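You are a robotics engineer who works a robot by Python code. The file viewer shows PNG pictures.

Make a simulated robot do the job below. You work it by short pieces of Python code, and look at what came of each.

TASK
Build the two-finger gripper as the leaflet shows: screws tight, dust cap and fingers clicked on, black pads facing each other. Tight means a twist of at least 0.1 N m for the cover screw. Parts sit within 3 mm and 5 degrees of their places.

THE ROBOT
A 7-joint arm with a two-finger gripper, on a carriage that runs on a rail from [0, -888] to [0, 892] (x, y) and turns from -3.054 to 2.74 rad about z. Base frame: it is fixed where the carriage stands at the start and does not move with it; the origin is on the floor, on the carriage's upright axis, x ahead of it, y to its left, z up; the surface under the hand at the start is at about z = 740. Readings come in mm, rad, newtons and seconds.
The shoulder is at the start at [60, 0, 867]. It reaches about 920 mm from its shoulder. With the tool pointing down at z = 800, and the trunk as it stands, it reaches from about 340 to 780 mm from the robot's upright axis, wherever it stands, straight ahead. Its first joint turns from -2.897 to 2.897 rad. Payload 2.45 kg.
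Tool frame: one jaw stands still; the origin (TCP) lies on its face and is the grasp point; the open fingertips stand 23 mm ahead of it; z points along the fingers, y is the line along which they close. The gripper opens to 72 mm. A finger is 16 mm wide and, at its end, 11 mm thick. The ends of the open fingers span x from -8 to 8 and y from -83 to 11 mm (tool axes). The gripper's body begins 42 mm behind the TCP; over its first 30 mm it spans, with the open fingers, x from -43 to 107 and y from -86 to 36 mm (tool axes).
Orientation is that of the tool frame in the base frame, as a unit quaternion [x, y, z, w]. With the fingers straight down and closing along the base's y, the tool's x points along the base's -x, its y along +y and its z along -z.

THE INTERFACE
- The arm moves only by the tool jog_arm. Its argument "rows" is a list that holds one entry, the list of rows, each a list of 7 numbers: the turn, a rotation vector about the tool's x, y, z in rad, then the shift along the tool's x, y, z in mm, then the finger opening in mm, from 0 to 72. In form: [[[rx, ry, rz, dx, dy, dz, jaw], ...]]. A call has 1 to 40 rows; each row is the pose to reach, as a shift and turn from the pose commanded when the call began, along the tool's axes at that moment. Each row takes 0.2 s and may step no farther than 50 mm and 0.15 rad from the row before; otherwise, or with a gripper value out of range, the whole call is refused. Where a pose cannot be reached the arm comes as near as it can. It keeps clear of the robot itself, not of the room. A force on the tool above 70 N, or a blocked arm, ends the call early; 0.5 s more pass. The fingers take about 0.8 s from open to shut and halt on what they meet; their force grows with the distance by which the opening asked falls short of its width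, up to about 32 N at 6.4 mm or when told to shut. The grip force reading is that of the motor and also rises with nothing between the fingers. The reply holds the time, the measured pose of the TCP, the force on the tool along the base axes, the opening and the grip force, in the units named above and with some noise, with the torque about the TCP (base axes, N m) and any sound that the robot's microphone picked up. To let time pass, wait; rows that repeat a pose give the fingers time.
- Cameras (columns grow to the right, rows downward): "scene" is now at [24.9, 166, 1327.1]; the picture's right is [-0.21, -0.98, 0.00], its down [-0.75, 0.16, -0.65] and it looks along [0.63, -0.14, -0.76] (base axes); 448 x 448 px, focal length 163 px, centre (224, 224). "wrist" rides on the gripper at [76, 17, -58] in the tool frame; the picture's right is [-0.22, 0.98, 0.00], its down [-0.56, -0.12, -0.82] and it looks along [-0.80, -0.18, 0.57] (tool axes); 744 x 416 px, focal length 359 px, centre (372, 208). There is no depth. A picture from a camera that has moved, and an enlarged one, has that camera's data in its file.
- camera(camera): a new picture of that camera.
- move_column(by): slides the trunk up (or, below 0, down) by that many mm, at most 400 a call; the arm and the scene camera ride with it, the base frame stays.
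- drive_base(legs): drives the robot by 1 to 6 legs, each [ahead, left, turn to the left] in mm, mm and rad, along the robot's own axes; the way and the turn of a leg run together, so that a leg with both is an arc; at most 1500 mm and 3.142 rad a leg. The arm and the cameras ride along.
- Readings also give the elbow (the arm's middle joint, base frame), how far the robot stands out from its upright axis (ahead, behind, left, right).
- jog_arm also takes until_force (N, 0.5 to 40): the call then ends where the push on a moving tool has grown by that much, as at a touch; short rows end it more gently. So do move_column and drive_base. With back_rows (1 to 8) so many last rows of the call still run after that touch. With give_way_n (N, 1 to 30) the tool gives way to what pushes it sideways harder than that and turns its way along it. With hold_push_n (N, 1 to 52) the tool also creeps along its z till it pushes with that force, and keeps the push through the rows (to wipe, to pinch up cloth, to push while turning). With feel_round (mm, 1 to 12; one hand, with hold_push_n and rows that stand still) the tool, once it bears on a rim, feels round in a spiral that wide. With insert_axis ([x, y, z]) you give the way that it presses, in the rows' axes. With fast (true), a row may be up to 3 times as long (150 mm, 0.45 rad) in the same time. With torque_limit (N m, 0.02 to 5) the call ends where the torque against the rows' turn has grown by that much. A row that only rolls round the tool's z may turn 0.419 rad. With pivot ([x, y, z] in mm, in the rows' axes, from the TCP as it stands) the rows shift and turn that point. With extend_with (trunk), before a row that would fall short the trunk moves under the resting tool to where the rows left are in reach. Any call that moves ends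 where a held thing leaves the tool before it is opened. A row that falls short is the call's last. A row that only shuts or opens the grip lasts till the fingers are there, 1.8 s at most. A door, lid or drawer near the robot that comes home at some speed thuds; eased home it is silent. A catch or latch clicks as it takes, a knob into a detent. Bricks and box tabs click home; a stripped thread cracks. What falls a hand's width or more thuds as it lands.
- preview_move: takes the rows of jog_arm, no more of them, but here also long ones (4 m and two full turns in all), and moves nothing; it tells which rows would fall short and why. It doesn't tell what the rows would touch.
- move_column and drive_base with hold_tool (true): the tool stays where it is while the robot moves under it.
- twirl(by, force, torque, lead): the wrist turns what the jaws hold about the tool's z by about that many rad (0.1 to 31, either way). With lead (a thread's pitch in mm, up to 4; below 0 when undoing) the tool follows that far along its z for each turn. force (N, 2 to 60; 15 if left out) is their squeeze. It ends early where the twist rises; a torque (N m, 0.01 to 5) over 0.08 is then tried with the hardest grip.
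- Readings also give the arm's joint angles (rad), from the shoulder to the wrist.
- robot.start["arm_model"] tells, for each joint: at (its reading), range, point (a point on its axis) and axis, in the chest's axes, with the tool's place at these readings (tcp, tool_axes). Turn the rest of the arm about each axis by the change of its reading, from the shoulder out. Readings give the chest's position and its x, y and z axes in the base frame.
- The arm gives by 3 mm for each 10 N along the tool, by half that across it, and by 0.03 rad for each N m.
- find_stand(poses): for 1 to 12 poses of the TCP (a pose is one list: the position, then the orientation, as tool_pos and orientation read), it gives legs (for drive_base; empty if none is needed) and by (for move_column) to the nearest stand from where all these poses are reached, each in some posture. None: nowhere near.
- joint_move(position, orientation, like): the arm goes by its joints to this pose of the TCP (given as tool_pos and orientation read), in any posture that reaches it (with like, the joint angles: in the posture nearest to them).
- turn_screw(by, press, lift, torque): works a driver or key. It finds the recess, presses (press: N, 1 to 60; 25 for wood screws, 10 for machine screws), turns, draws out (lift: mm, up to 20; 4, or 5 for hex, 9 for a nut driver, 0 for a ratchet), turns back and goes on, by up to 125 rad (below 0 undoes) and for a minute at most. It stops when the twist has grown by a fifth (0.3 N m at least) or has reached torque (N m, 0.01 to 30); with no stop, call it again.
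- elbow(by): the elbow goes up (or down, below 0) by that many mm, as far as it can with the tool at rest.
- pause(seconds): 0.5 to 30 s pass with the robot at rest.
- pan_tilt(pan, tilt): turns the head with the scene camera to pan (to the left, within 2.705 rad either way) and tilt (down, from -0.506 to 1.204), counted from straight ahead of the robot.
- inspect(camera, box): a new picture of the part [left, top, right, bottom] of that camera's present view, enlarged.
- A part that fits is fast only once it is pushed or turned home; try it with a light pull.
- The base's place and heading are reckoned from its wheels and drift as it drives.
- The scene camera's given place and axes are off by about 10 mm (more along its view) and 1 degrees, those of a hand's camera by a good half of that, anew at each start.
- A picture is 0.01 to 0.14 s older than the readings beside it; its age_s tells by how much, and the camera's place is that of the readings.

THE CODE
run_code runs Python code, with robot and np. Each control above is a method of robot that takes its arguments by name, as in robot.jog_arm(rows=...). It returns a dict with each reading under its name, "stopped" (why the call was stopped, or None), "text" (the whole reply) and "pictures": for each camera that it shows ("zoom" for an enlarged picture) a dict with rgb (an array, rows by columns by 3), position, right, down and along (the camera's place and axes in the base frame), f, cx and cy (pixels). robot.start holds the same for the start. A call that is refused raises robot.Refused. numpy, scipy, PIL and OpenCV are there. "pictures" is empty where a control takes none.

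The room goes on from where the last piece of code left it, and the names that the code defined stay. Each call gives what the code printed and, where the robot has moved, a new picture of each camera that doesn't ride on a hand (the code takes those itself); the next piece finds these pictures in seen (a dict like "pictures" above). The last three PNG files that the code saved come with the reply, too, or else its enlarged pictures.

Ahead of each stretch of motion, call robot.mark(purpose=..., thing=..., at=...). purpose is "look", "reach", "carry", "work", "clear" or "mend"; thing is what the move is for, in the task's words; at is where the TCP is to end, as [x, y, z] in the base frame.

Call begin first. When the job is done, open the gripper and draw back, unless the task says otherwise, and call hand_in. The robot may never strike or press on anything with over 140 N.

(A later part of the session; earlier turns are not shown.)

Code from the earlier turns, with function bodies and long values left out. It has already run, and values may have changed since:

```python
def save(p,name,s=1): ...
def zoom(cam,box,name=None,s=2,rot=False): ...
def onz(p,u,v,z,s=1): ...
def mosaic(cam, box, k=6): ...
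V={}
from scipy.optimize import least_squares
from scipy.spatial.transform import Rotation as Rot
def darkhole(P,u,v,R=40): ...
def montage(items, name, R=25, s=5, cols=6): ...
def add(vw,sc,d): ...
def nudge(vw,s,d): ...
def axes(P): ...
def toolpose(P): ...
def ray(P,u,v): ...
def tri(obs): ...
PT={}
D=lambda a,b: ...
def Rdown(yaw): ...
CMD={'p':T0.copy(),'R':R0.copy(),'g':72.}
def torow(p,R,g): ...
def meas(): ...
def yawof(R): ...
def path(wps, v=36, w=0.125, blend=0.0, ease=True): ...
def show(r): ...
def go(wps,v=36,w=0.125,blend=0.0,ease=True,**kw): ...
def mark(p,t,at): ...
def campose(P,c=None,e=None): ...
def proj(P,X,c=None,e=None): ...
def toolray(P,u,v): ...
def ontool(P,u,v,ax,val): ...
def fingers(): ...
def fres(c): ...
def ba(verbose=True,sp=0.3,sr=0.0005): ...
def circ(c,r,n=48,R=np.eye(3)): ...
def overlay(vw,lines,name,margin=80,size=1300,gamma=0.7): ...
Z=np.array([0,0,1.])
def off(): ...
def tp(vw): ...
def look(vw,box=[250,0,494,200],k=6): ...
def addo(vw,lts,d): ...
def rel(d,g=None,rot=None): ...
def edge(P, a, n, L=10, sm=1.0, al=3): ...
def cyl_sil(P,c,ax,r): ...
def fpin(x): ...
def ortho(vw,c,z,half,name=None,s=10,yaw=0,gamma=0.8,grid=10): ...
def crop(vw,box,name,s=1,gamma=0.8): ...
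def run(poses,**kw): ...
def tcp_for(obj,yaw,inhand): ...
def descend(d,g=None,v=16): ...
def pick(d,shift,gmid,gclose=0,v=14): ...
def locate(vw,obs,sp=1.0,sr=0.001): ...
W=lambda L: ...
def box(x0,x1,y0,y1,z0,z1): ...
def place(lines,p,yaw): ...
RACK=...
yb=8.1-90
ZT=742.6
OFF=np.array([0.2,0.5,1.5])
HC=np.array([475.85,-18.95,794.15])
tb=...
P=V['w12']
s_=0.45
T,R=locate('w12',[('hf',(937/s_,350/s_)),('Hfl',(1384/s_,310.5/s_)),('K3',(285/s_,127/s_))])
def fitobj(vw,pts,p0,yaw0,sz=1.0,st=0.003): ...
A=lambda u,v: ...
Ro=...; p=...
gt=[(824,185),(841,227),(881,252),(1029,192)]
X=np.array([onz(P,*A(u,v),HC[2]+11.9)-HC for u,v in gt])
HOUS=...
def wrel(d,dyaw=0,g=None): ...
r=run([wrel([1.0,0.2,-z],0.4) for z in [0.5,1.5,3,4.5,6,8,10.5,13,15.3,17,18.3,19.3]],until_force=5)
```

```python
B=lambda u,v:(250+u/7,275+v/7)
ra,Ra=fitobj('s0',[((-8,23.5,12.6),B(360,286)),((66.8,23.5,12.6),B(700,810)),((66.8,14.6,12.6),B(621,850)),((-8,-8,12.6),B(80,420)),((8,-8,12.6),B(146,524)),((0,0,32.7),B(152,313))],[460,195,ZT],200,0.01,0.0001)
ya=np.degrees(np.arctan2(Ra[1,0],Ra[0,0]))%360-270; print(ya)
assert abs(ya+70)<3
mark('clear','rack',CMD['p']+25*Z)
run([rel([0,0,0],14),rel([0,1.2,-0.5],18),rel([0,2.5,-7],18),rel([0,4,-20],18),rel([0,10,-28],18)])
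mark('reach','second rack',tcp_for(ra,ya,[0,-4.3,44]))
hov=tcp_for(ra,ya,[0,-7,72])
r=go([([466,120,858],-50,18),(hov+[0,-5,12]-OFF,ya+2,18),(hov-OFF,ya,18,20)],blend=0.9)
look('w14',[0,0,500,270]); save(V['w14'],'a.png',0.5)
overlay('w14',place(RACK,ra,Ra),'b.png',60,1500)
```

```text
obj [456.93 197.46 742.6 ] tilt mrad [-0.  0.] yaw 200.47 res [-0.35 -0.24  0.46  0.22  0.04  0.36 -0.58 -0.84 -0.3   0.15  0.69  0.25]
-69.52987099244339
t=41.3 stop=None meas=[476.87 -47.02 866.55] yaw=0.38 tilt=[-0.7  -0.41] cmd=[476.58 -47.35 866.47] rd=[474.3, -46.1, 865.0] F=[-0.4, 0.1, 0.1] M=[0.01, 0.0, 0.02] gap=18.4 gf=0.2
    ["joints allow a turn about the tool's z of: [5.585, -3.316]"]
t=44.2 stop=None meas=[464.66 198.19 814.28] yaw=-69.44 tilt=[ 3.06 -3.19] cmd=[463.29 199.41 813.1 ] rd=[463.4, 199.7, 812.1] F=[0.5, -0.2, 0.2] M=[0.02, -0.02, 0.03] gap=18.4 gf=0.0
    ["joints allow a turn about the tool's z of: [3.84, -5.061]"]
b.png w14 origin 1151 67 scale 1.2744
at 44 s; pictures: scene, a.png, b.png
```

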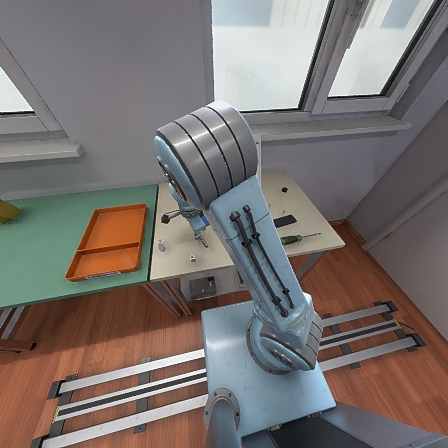

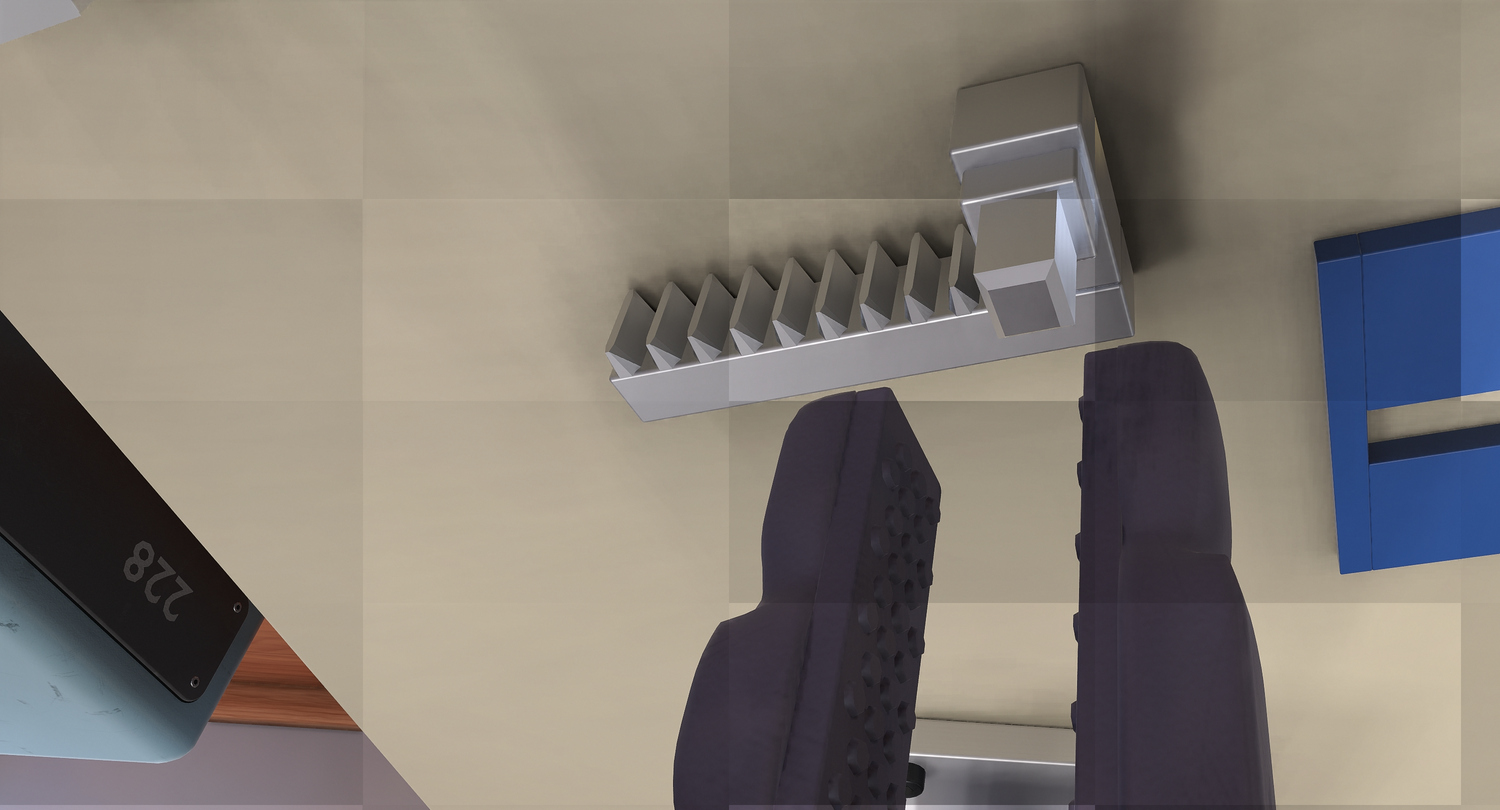

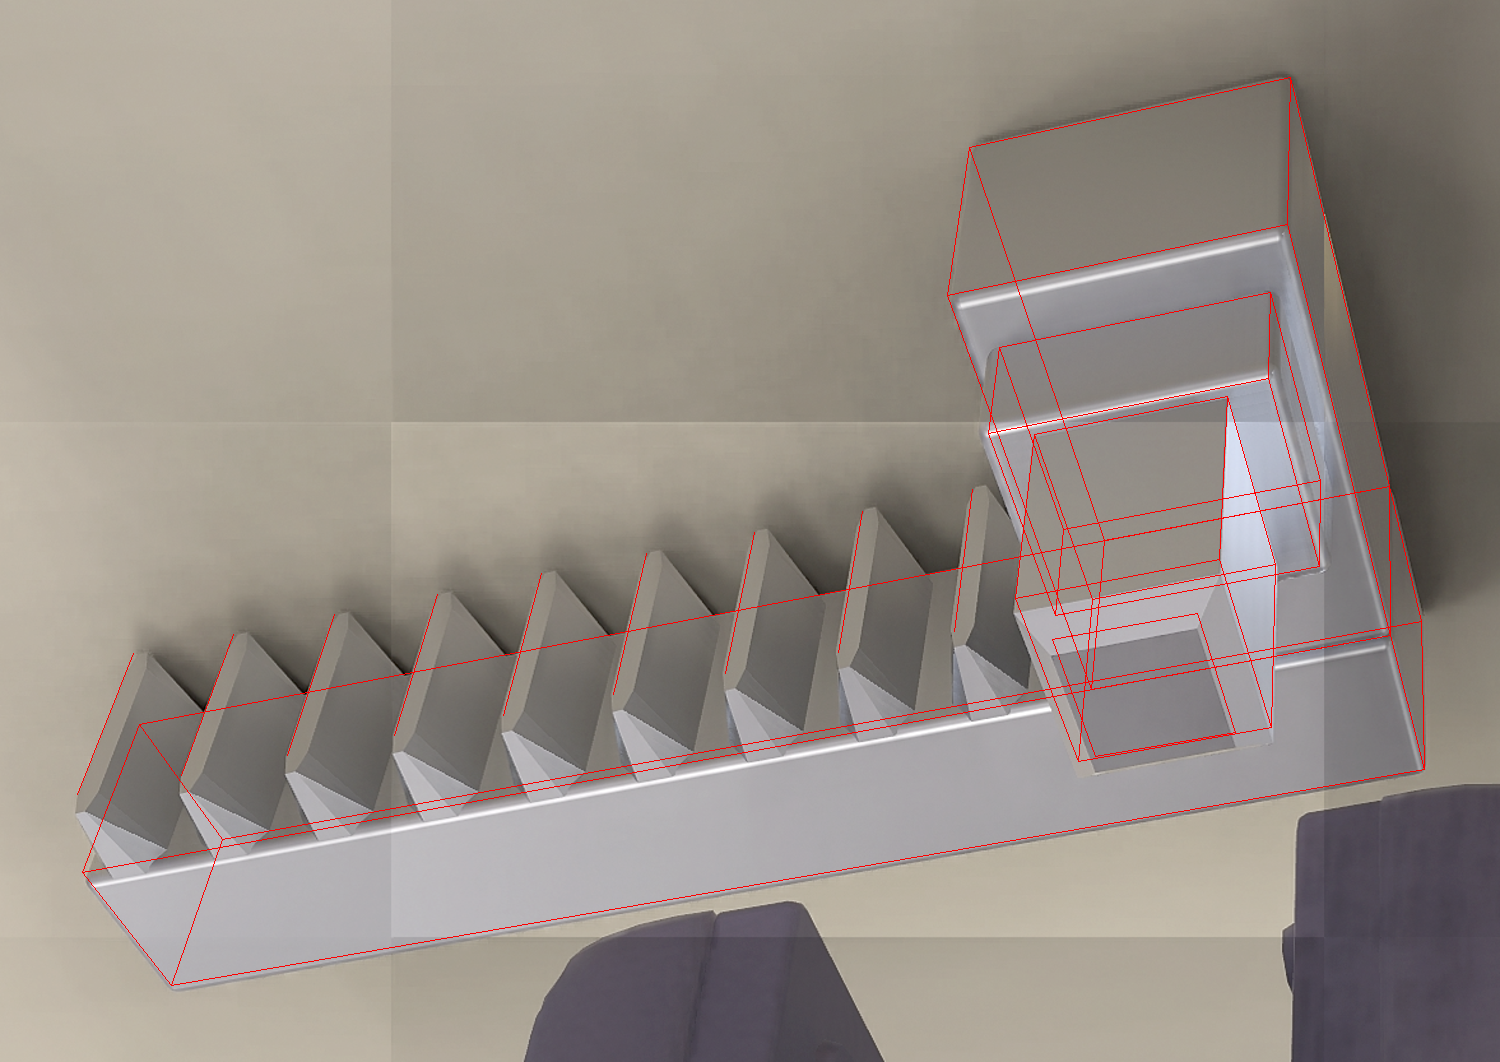

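```python
RACK=box(-8,66.8,14.6,23.5,0,13)+box(-8,8,-8,14.6,0,13)+box(-6.5,6.5,-5,5,13,19.3)+box(-4.5,4.5,-4.5,4.5,19.3,31.8)+box(-3.2,3.2,-3.2,3.2,33.4,33.4)[:1]+[np.array([[13.7+6.283*k,10,0],[13.7+6.283*k,10,12.8]]) for k in range(9)]
T,R=tp('w14'); d=(ra-T)@CMD['R']; print(d)
r=pick([d[0],d[1]+6.4,26.8],-2.3,13)
look('w15',[130,0,500,230])
if 7<r['finger_gap']<10:
    ta=HC+[0,42.0,0]
    mark('carry','second rack',tcp_for(ta,0,[0,-4.1,45]))
    hov=tcp_for(ta+18*Z,0,[0,-4.1,45]); p0=CMD['p'].copy()
    r=go([(p0+25*Z,None,None,20),(p0+[0,-10,78],ya+6,None),(hov+[0,0,24]-OFF,0,None),(hov-OFF,0,None,14)],blend=0.8)
    look('w16',[0,0,620,270]); save(V['w16'],'b.png',0.45)
save(V['w15'],'a.png',0.45)
```

```text
[ 2.02 -7.49 71.68]
t=46.3 stop=None meas=[460.84 200.47 789.62] yaw=-69.42 tilt=[ 4.13 -3.59] cmd=[459.41 200.11 786.3 ] rd=[458.6, 201.4, 788.3] F=[-0.5, -0.3, -0.3] M=[-0.03, -0.04, -0.01] gap=8.3 gf=31.9
    ["joints allow a turn about the tool's z of: [3.84, -5.236]"]
t=49.6 stop=None meas=[475.62  27.48 857.11] yaw=-0.04 tilt=[0.61 2.26] cmd=[475.65  26.65 855.65] rd=[474.1, 27.7, 855.2] F=[-0.7, 0.6, -2.5] M=[0.03, 0.03, -0.03] gap=8.3 gf=32.6
    ["joints allow a turn about the tool's z of: [5.411, -3.491]"]
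at 50 s; pictures: scene, b.png, a.png
```

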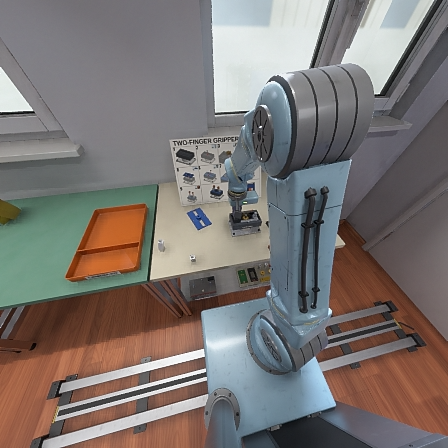

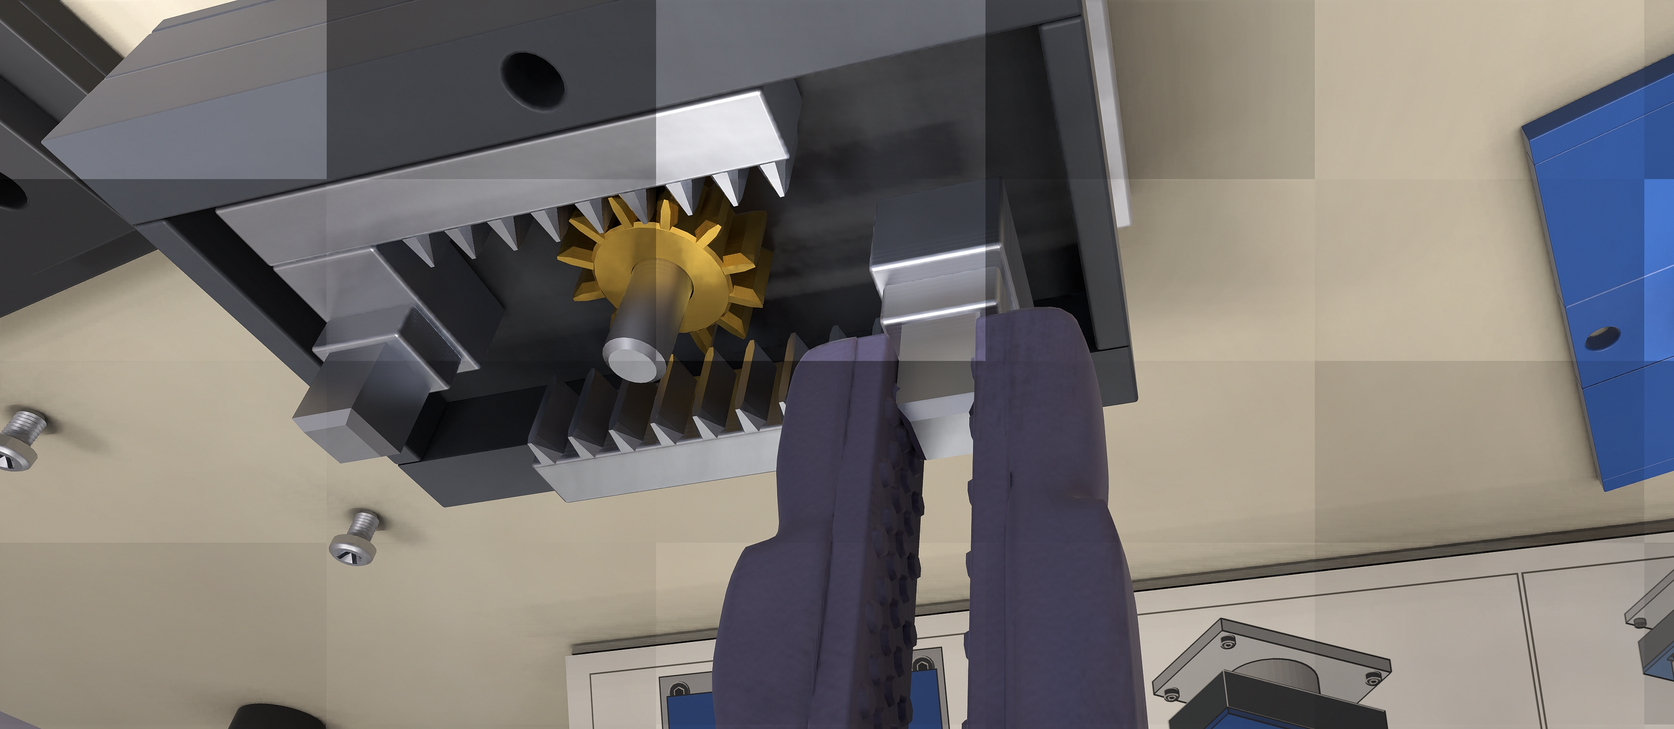

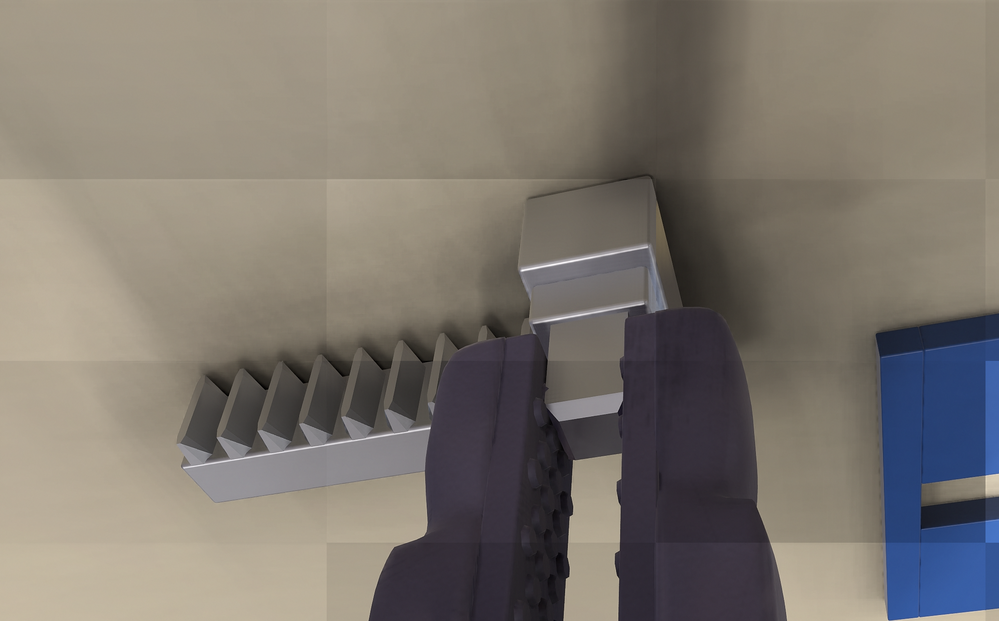

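```python
P=V['w16']; s_=0.45
c,ax=darkhole(P,*A(533,82),95); print(c*s_)
T,R=locate('w16',[('hn',c),('Hfl',A(1138.5,401.5)),('Hfr',A(444,507.5)),('Hnr',A(41,144))])
p,Ro=fitobj('w16',[((66.8,23.5,13),A(567,502.5)),((66.8,14.6,13),A(531,466)),((8,-8,13),A(869,269)),((-8,-8,13),A(1002,244)),((6.5,-5,19.3),A(882,321)),((13.7+50.26,10,0),A(556.5,375.5)),((13.7+25.13,10,0),A(711,347.5))],ta+17*Z,270,st=0.005)
print(p-HC,(p-T)@R)
p1,R1=fitobj('w16',[((-8,23.5,13),A(215,210)),((66.8,23.5,13),A(759,90)),((66.8,14.6,13),A(790,157)),((6.5,5,19.3),A(400,333))],HC+[0,-42,0],90,0.01,0.0001); print(p1-HC)
gt=[(557,257),(573,297),(570,219),(754,264),(762,305),(721,225),(742,338),(667,200)]
X=np.array([onz(P,*A(u,v),HC[2]+11.9)-HC for u,v in gt]); print(X,np.degrees(np.arctan2(X[:,1],X[:,0])))
print('pin',tri([('w16',A(632,362)),('w12',A(950,248))])-HC)
overlay('w16',place(RACK,p,Ro)+place(RACK,p1,R1)+HOUS,'b.png',30,1700)
```

```text
[532.79  81.51]
w16 e [-0.2  -0.51  0.06 -0.41  0.09 -0.7 ] res [ 1.22  1.96 -1.26 -0.82  1.04  0.9  -0.97 -1.59]
obj [475.43  22.75 810.17] tilt mrad [ 3.87 -2.43] yaw 270.03 res [ 0.13 -0.13  2.09 -2.56 -3.89 -1.74 -0.02 -1.38  3.98  3.03 -3.37  0.7   0.92  2.31]
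[-0.42 41.7  16.02] [-0.01 -4.22 46.99]
obj [476.05 -61.17 794.15] tilt mrad [ 0. -0.] yaw 90.04 res [-1.    2.31  2.79 -3.62  0.96  1.68 -3.33  2.43]
[  0.2  -42.22  -0.  ]
[[ -6.85 -12.4   11.9 ]
 [ -0.28 -14.13  11.9 ]
 [-11.82  -7.29  11.9 ]
 [ -0.03  13.16  11.9 ]
 [  6.8   11.32  11.9 ]
 [ -6.74  11.52  11.9 ]
 [ 11.91   5.9   11.9 ]
 [-11.68   6.43  11.9 ]] [-118.92  -91.15 -148.33   90.13   58.98  120.32   26.37  151.17]
pin [ 0.21 -1.41 27.83]
b.png w16 origin 58 0 scale 0.6803
at 50 s; pictures: b.png
```

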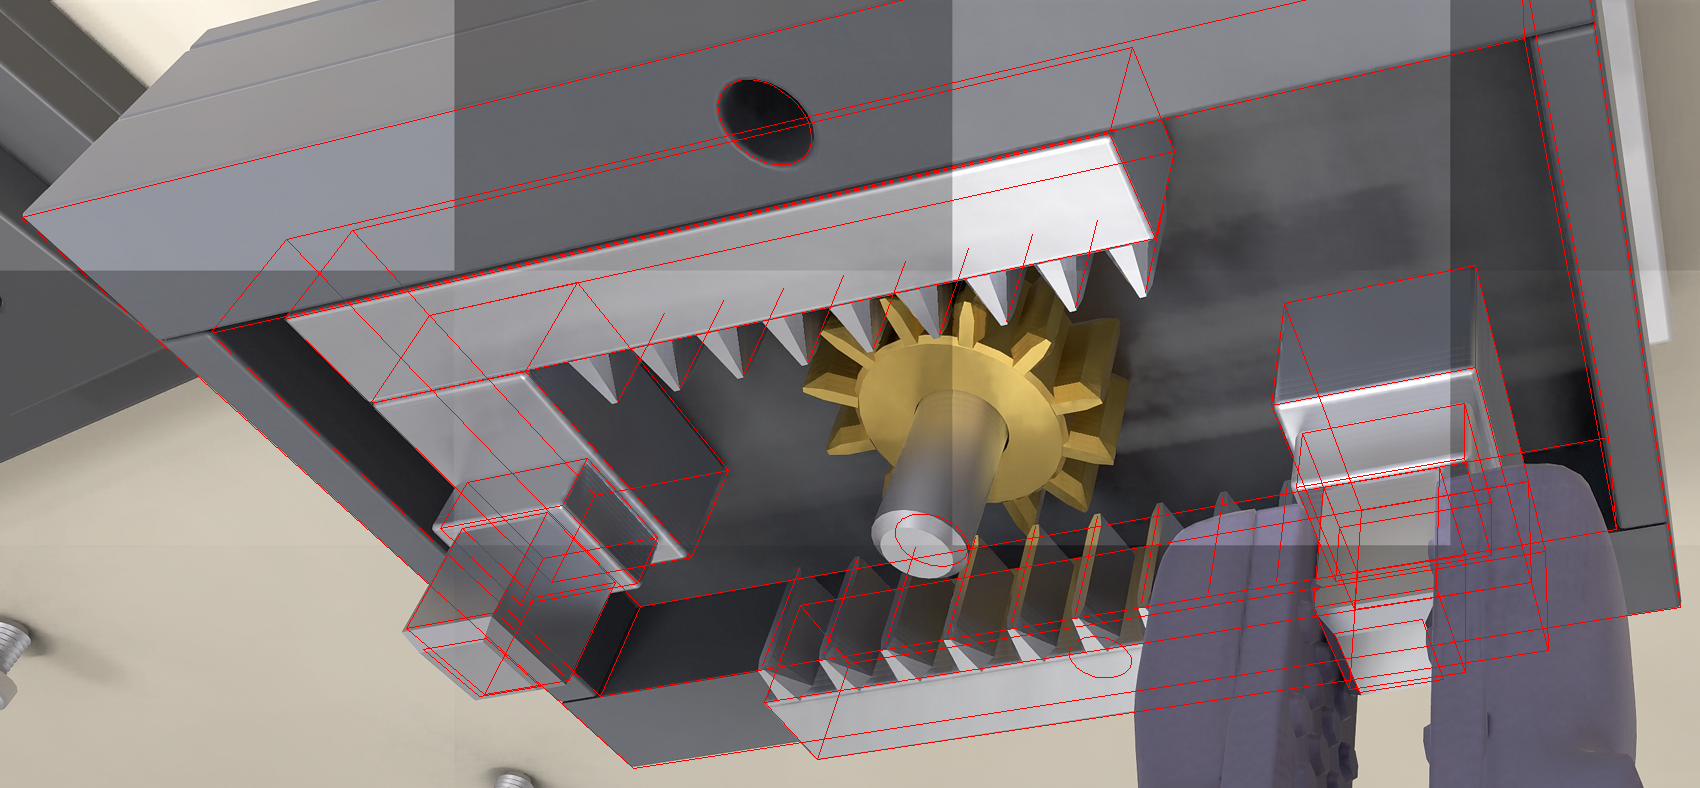

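```python
r=run([wrel([0.3,0,-z]) for z in [1,2.5,4,5.5,7.5,10,12.5,14.6,16.2,17.4,18.4,19.4]],until_force=5)
look('w17',[0,0,744,270]); save(V['w17'],'a.png',0.4)
cc=np.mean([PT[k] for k in ['c1','c2','c3','c4']],0); print(cc,PT['cb'],(PT['cL']+PT['cR'])/2)
d=PT['c1']+PT['c2']-PT['c3']-PT['c4']; ycov=np.degrees(np.arctan2(d[1],d[0])); print(ycov)
COVER=box(-61.8,61.8,-35.85,35.85,0,4)+box(14.5,56,-6,6,0,4)+box(-56,-14.5,-6,6,0,4)+[circ([0,0,4],12),circ([0,0,15.2],12),circ([0,0,15.2],4.3),circ([0,30,4],3.4),circ([0,-30,4],3.4)]
cov=np.array([cc[0],cc[1],ZT+0.2])
overlay('w0',place(COVER,cov,ycov),'b.png',30,1300)
```

```text
t=52.8 stop=stopped in row 12: the force on the tool changed by as much as was asked; the commanded pose now lies on the row's line, as far along as the tool got meas=[475.77  26.   841.66] yaw=-0.12 tilt=[0.04 2.71] cmd=[475.95  26.65 836.25] rd=[475.6, 27.0, 838.5] F=[-0.8, 0.6, 0.5] M=[0.01, -0.03, -0.01] gap=8.3 gf=31.9
    ["joints allow a turn about the tool's z of: [5.411, -3.491]", "stopped in row 12: the force on the tool changed by as much as was asked; the commanded pose now lies on the row's line, as far along as the tool got"]
   CMD-> [475.95  26.65 840.16] -0.0
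[566.85 175.57 746.85] [566.86 175.69 757.97] [566.77 175.58 746.86]
20.611119200077052
b.png w0 origin 2171 0 scale 1.672
at 53 s; pictures: scene, a.png, b.png
```

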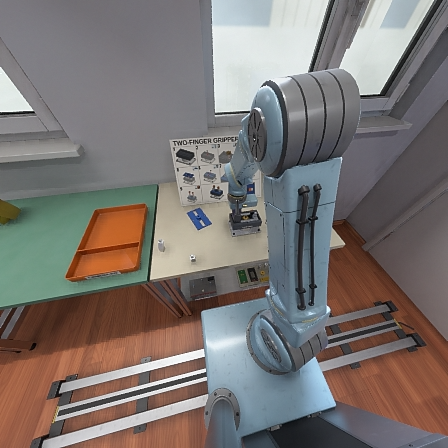

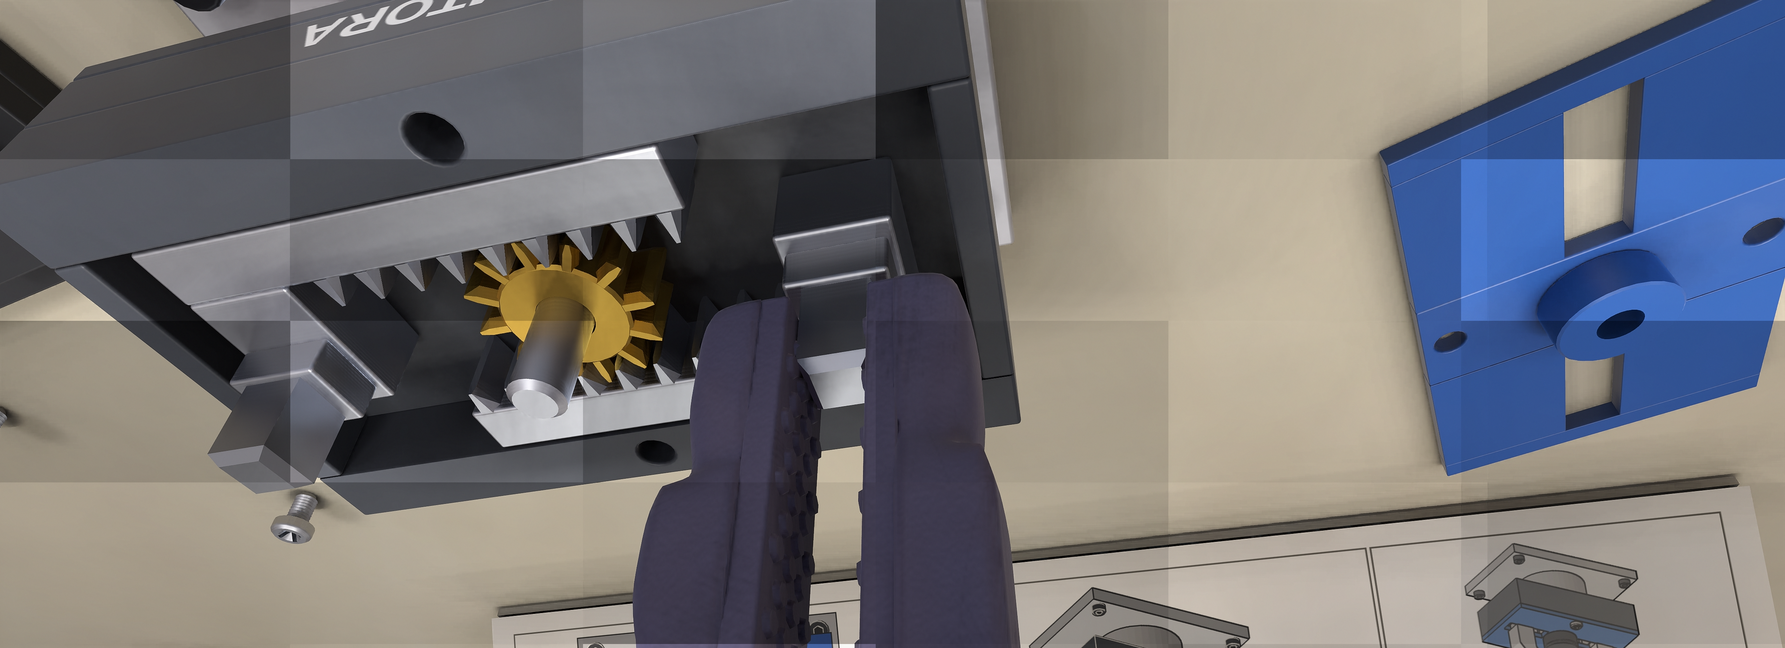

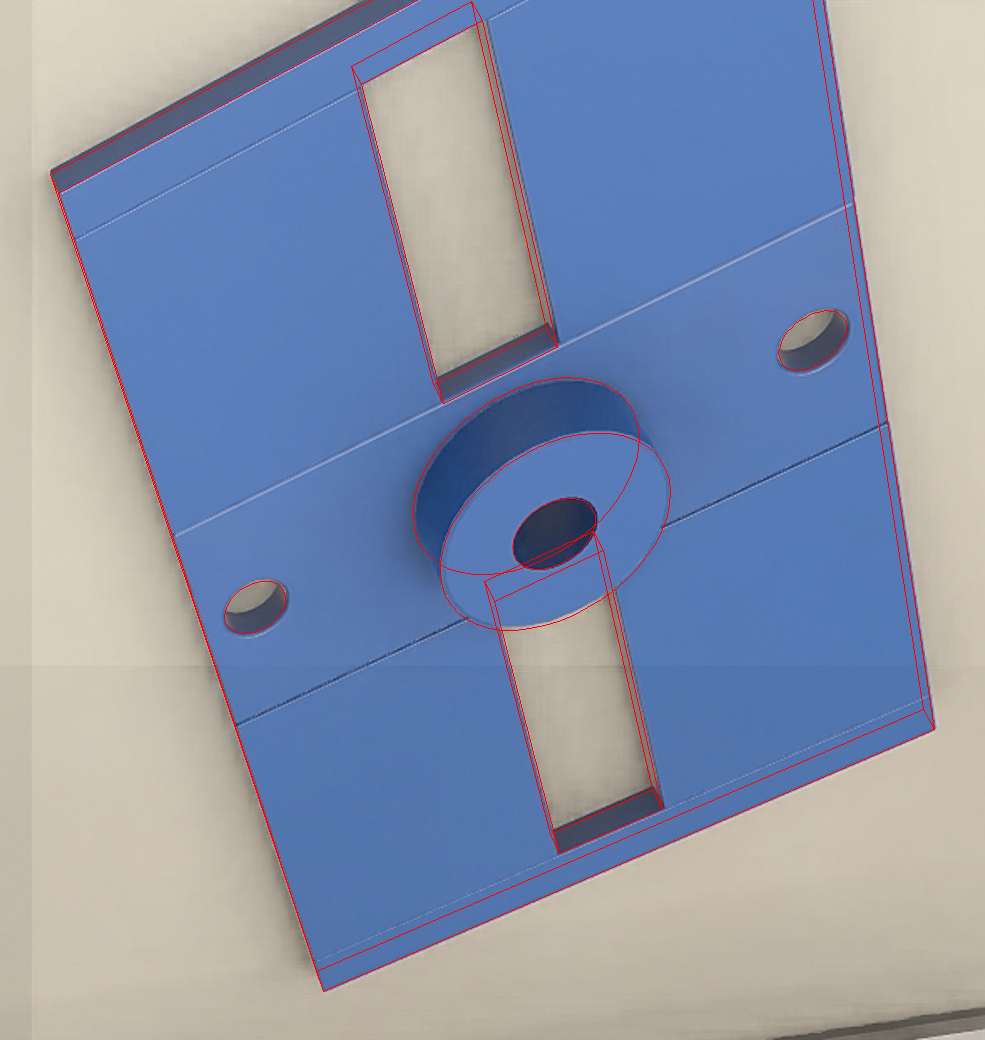

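```python
yc=ycov-90
mark('clear','second rack',CMD['p']+25*Z)
run([rel([0,0,0],14),rel([0,1.2,-0.5],18),rel([0,2.5,-7],20),rel([-1,4,-20],22),rel([-5,10,-27],25)])
mark('reach','cover',tcp_for(cov,yc,[0,-11.7,28.7]))
hov=tcp_for(cov,yc,[0,-15,56])
r=go([([540,135,840],-52,34),(hov+[-2,-4,12]-OFF,yc+2,35),(hov-OFF,yc,35,20)],blend=0.9)
look('w18',[0,0,744,270])
overlay('w18',place(COVER,cov,ycov),'b.png',60,1600)
```

```text
t=54.4 stop=None meas=[481.92  35.77 866.73] yaw=-0.13 tilt=[0.95 2.47] cmd=[480.95  36.65 867.16] rd=[481.5, 36.5, 866.6] F=[0.1, -0.3, -0.7] M=[0.03, -0.03, 0.03] gap=24.6 gf=0.1
    ["joints allow a turn about the tool's z of: [5.411, -3.491]"]
t=57.3 stop=None meas=[581.21 181.01 799.34] yaw=-69.44 tilt=[ 2.35 -2.73] cmd=[580.69 180.35 797.3 ] rd=[579.6, 181.1, 797.6] F=[0.1, -0.2, 0.3] M=[-0.01, -0.01, 0.0] gap=34.8 gf=0.1
    ["joints allow a turn about the tool's z of: [3.665, -4.712]"]
b.png w18 origin 526 0 scale 0.6137
at 57 s; pictures: scene, b.png
```

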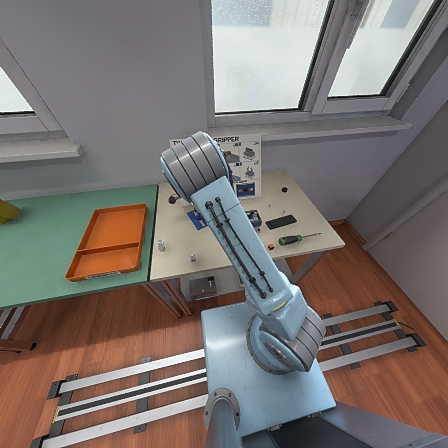

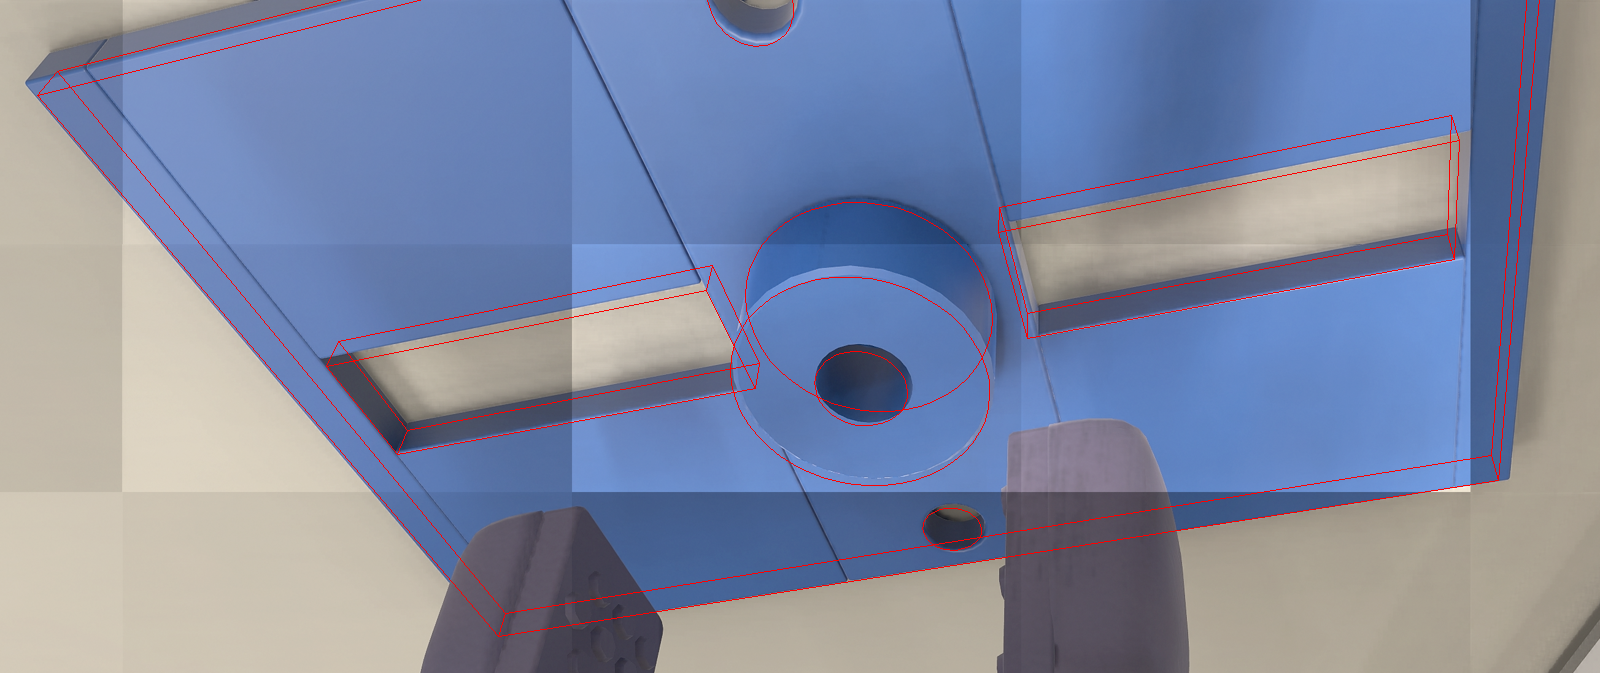

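```python
O=lambda u,v:(526+u/0.6137,v/0.6137)
p,Ro=fitobj('w18',[((-61.8,35.85,4),O(24,83)),((61.8,-35.85,4),O(1511,480)),((0,0,15.1),O(864,383)),((0,-30,4),O(954,527))],cov,ycov,3,0.001)
T,R=tp('w18'); d=(p-T)@CMD['R']; print(d)
assert abs(d[2]-56)<3 and abs(d[1]+15)<3
r=pick([d[0],d[1]+13.8,d[2]-29.0],-2.1,28)
look('w19',[0,0,744,270])
if 22<r['finger_gap']<25:
    tc_=HC+[0,-0.7,13.8]
    mark('carry','cover',tcp_for(tc_,0,[0,-11.6,29]))
    hov=tcp_for(tc_+25*Z,0,[0,-11.6,29]); p0=CMD['p'].copy()
    r=go([(p0+25*Z,None,None,20),(p0+[-12,-15,102],yc+12,None),(hov+[0,0,16]-OFF,0,None),(hov-OFF,0,None,14)],blend=0.8)
    look('w20',[0,0,744,270]); save(V['w20'],'b.png',0.4)
save(V['w19'],'a.png',0.4)
```

```text
obj [567.16 177.31 744.18] tilt mrad [-0.05 -0.4 ] yaw 20.5 res [-0.55 -0.76 -1.72 -2.02  0.41  1.57  2.04  1.15]
[  1.48 -14.46  55.16]
t=59.0 stop=None meas=[577.04 181.45 771.32] yaw=-69.31 tilt=[ 3.34 -2.43] cmd=[577.59 180.77 771.14] rd=[576.7, 182.1, 770.8] F=[-0.7, 1.0, 0.3] M=[-0.07, 0.0, -0.01] gap=23.2 gf=31.9
    ["joints allow a turn about the tool's z of: [3.665, -4.887]"]
t=62.3 stop=None meas=[475.15  -9.43 861.21] yaw=0.04 tilt=[0.67 2.12] cmd=[475.65  -8.55 860.45] rd=[474.4, -8.6, 860.7] F=[0.1, -0.3, -1.9] M=[0.03, -0.04, -0.01] gap=23.2 gf=32.0
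    ["joints allow a turn about the tool's z of: [5.585, -3.491]"]
at 62 s; pictures: scene, b.png, a.png
```

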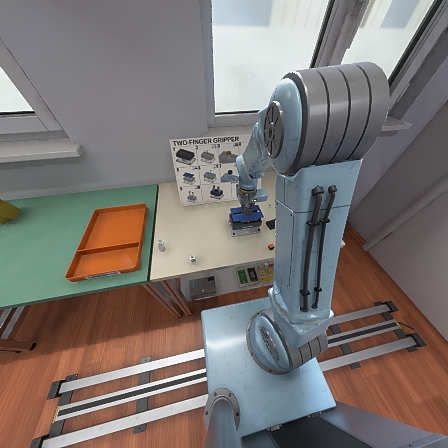

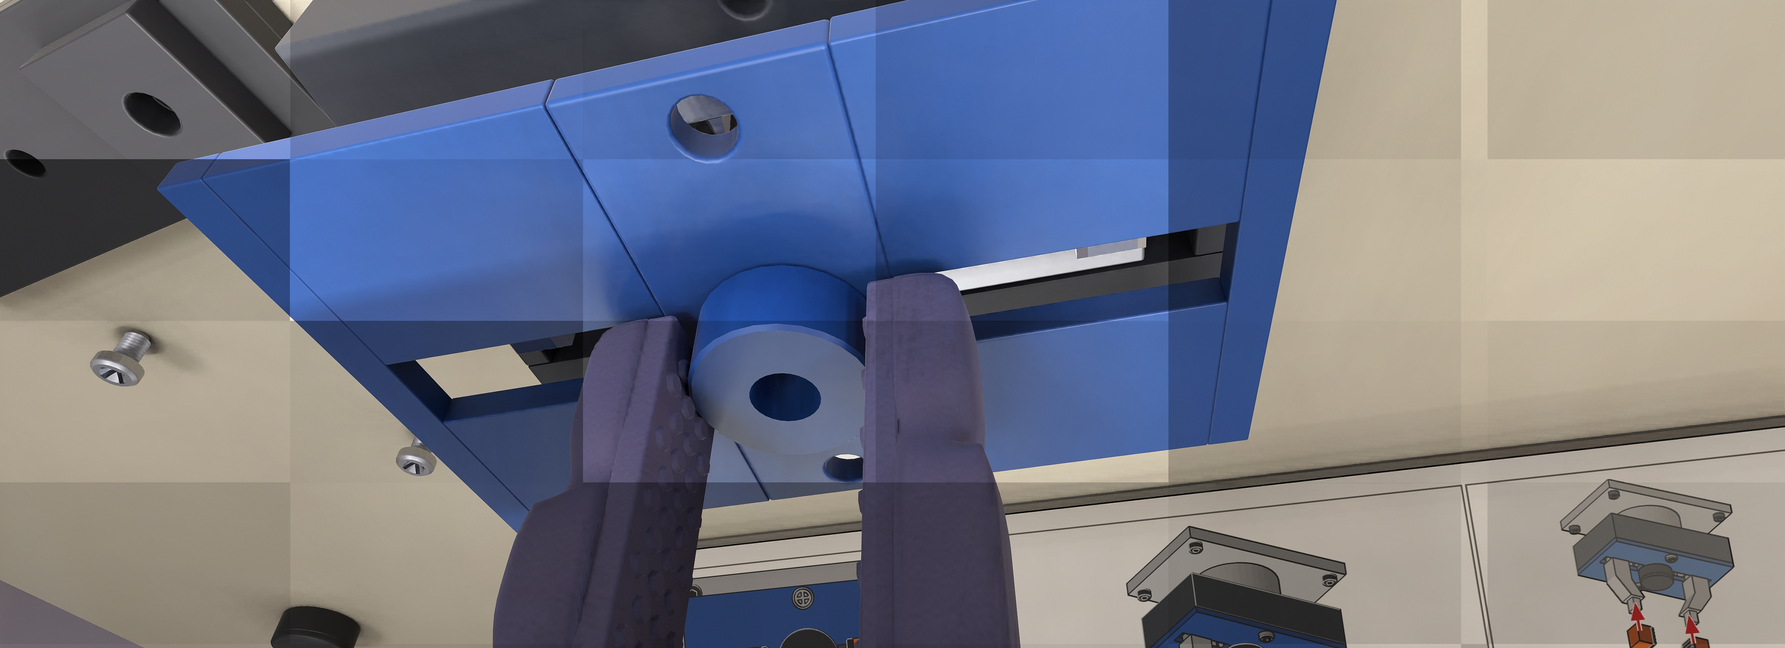

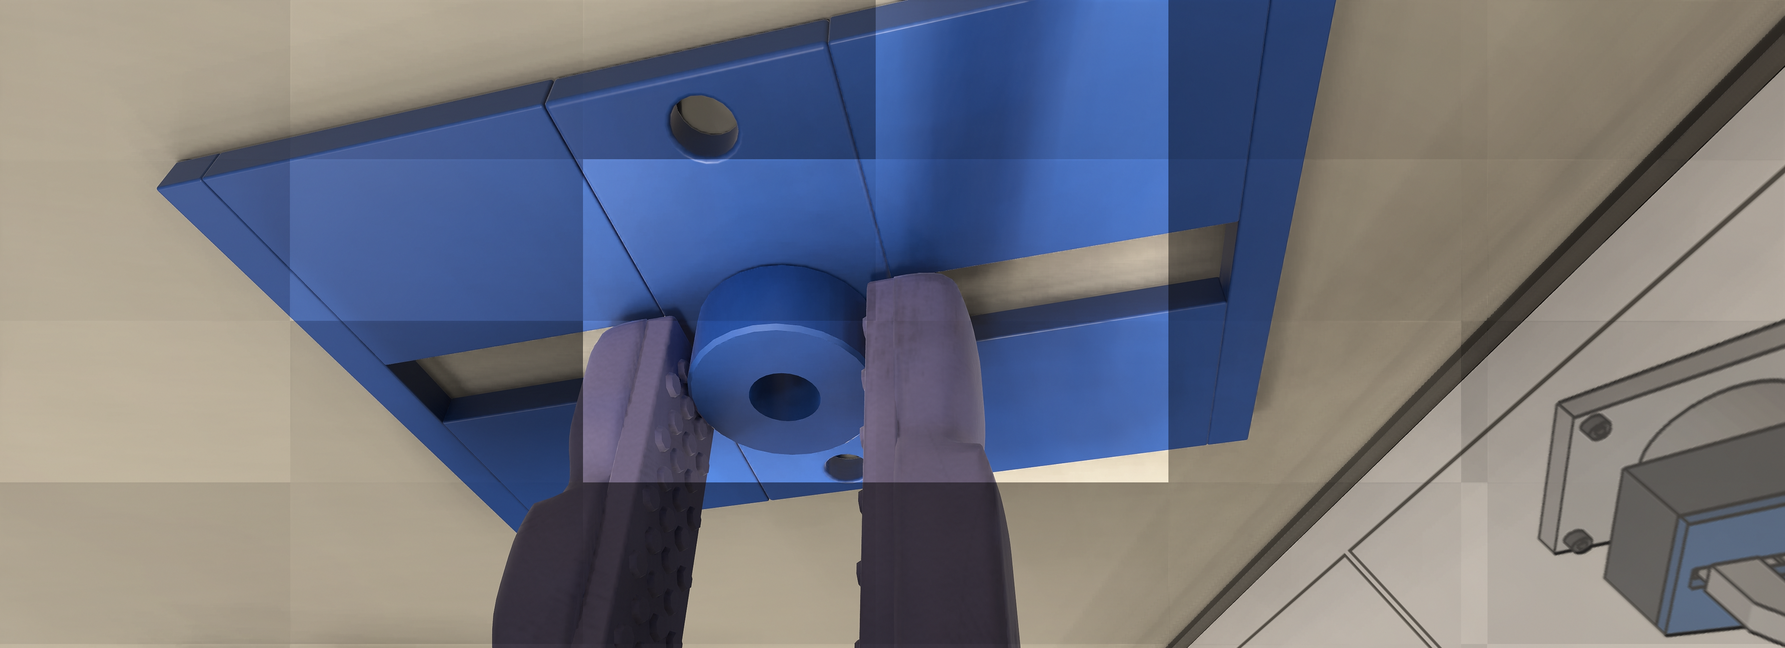

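```python
P=V['w20']; s_=0.4
c,ax=darkhole(P,*A(25.5,163),62); print(c*s_)
T,R=locate('w20',[('Hnr',A(274.5,48)),('k1',c),('K6',A(19,67))])
p,Ro=fitobj('w20',[((-61.8,35.85,4),A(156,189)),((61.8,-35.85,4),A(1248.5,439.5)),((0,0,15.1),A(785,397)),((0,30,4),A(704,129))],tc_+25*Z,90,3,0.003)
print(p-HC,(p-T)@R)
c,ax=darkhole(V['w17'],*A(433,139),105)
locate('w17',[('hn',c),('Hfl',A(1020.5,422)),('Hfr',A(366,515)),('hf',A(656.5,452))])
print('pin',onz(V['w17'],*A(534,404),HC[2]+27.8)-HC)
p2,R2=fitobj('w17',[((66.8,23.5,13),A(503,447)),((66.8,14.6,13),A(472,414)),((8,-8,13),A(772.5,239)),((-8,-8,13),A(891,217))],HC+[0,42,0],270,0.01,0.0001); print(p2-HC)
overlay('w20',place(COVER,p,Ro)+HOUS+place(RACK,p2,R2),'b.png',60,1700)
```

```text
[ 25.72 163.37]
w20 e [-34.74  59.48  89.83  74.47 -27.89  55.31] res [-195.81  -41.77  -97.29 -127.97  225.21  178.54]
obj [444.71  49.32 922.66] tilt mrad [ 56.14 -25.69] yaw 92.55 res [ -7.4    7.73 -11.15 -10.91   7.33   0.36   8.29  -1.68]
[-31.14  68.27 128.51] [ -0.59 -11.6   28.84]
w17 e [ 0.53  0.71 -0.34 -0.06 -0.26 -0.56] res [ 1.07 -0.35 -0.19 -0.21 -0.4  -0.07 -0.17  0.61]
pin [ 0.72 -1.86 27.8 ]
obj [476.55  22.51 794.15] tilt mrad [-0. -0.] yaw 269.71 res [ 0.63 -0.27  0.43 -1.17 -1.84  0.27  0.99  0.48]
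[ 0.7  41.46  0.  ]
b.png w20 origin 322 0 scale 0.5475
at 62 s; pictures: b.png
```

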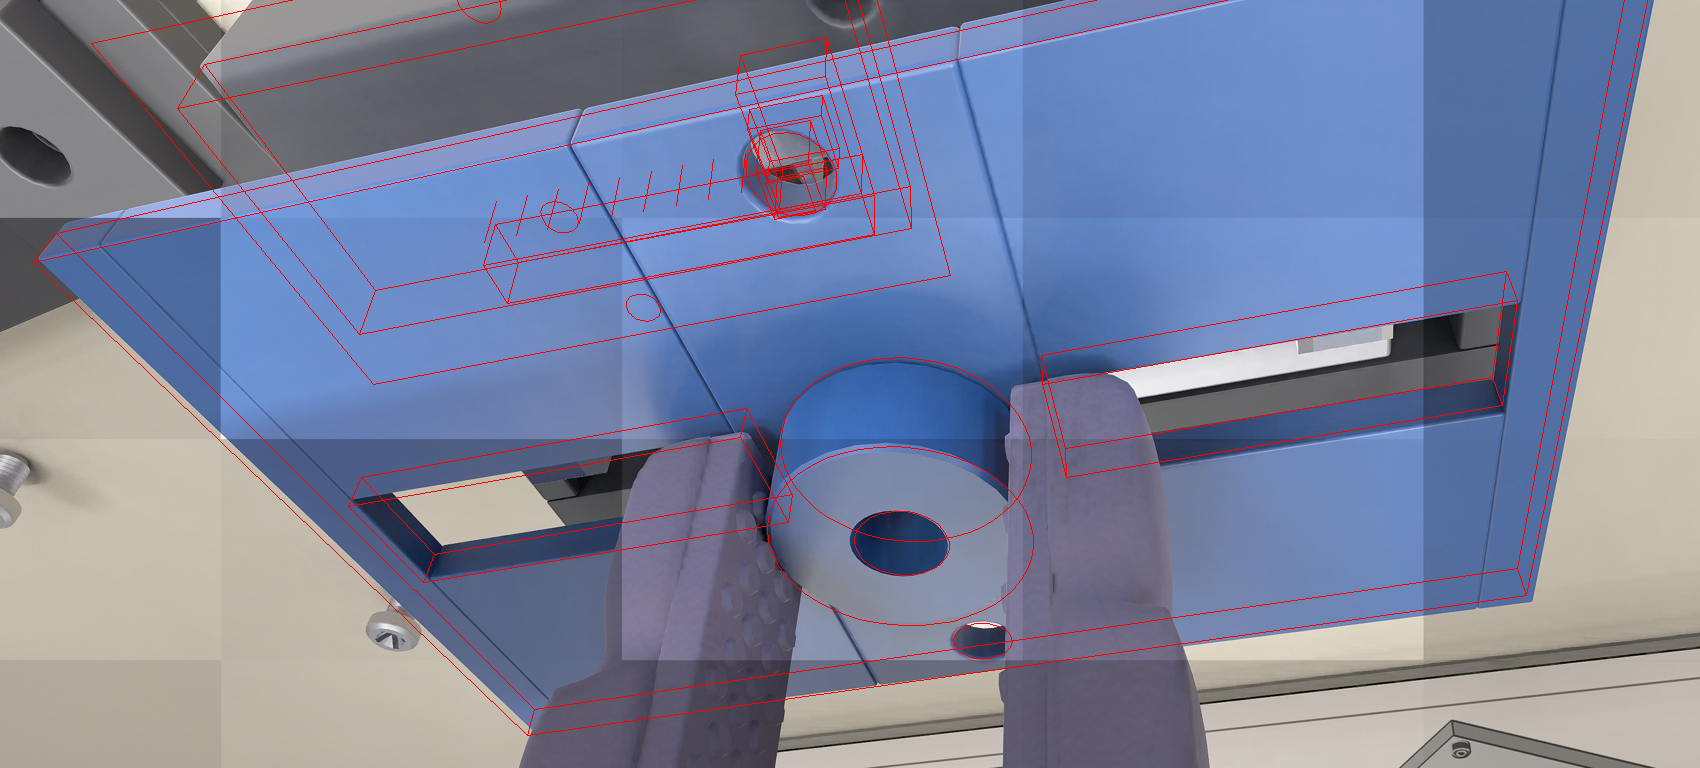

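```python
T,R=locate('w20',[('Hnr',A(274.5,48)),('k1',A(25.72,163.37)),('K7',A(19,67))])
p,Ro=fitobj('w20',[((-61.8,35.85,4),A(156,189)),((61.8,-35.85,4),A(1248.5,439.5)),((0,0,15.1),A(785,397)),((0,30,4),A(704,129))],tc_+25*Z,90,3,0.003)
print(p-HC,(p-T)@R)
overlay('w20',place(COVER,p,Ro)+HOUS+place(RACK,p2,R2),'b.png',60,1700)
overlay('w17',[circ(HC+[0.72,-1.86,27.8],3),circ(HC+[0.72,-1.86,26.8],4)],'a.png',100,600)
```

```text
w20 e [ 1.5  -1.32 -2.25 -2.59 -1.73  0.84] res [ 0.06 -4.29 -2.49 -2.51  2.56  5.17]
obj [477.18 -22.41 830.58] tilt mrad [-1.26  1.26] yaw 89.85 res [ 0.64 -0.26 -0.36  0.01  0.41  2.13 -0.7  -1.5 ]
[ 1.33 -3.46 36.43] [ -0.33 -11.56  28.58]
b.png w20 origin 330 0 scale 0.5472
a.png w17 origin 1160 845 scale 1.5947
at 62 s; pictures: b.png, a.png
```

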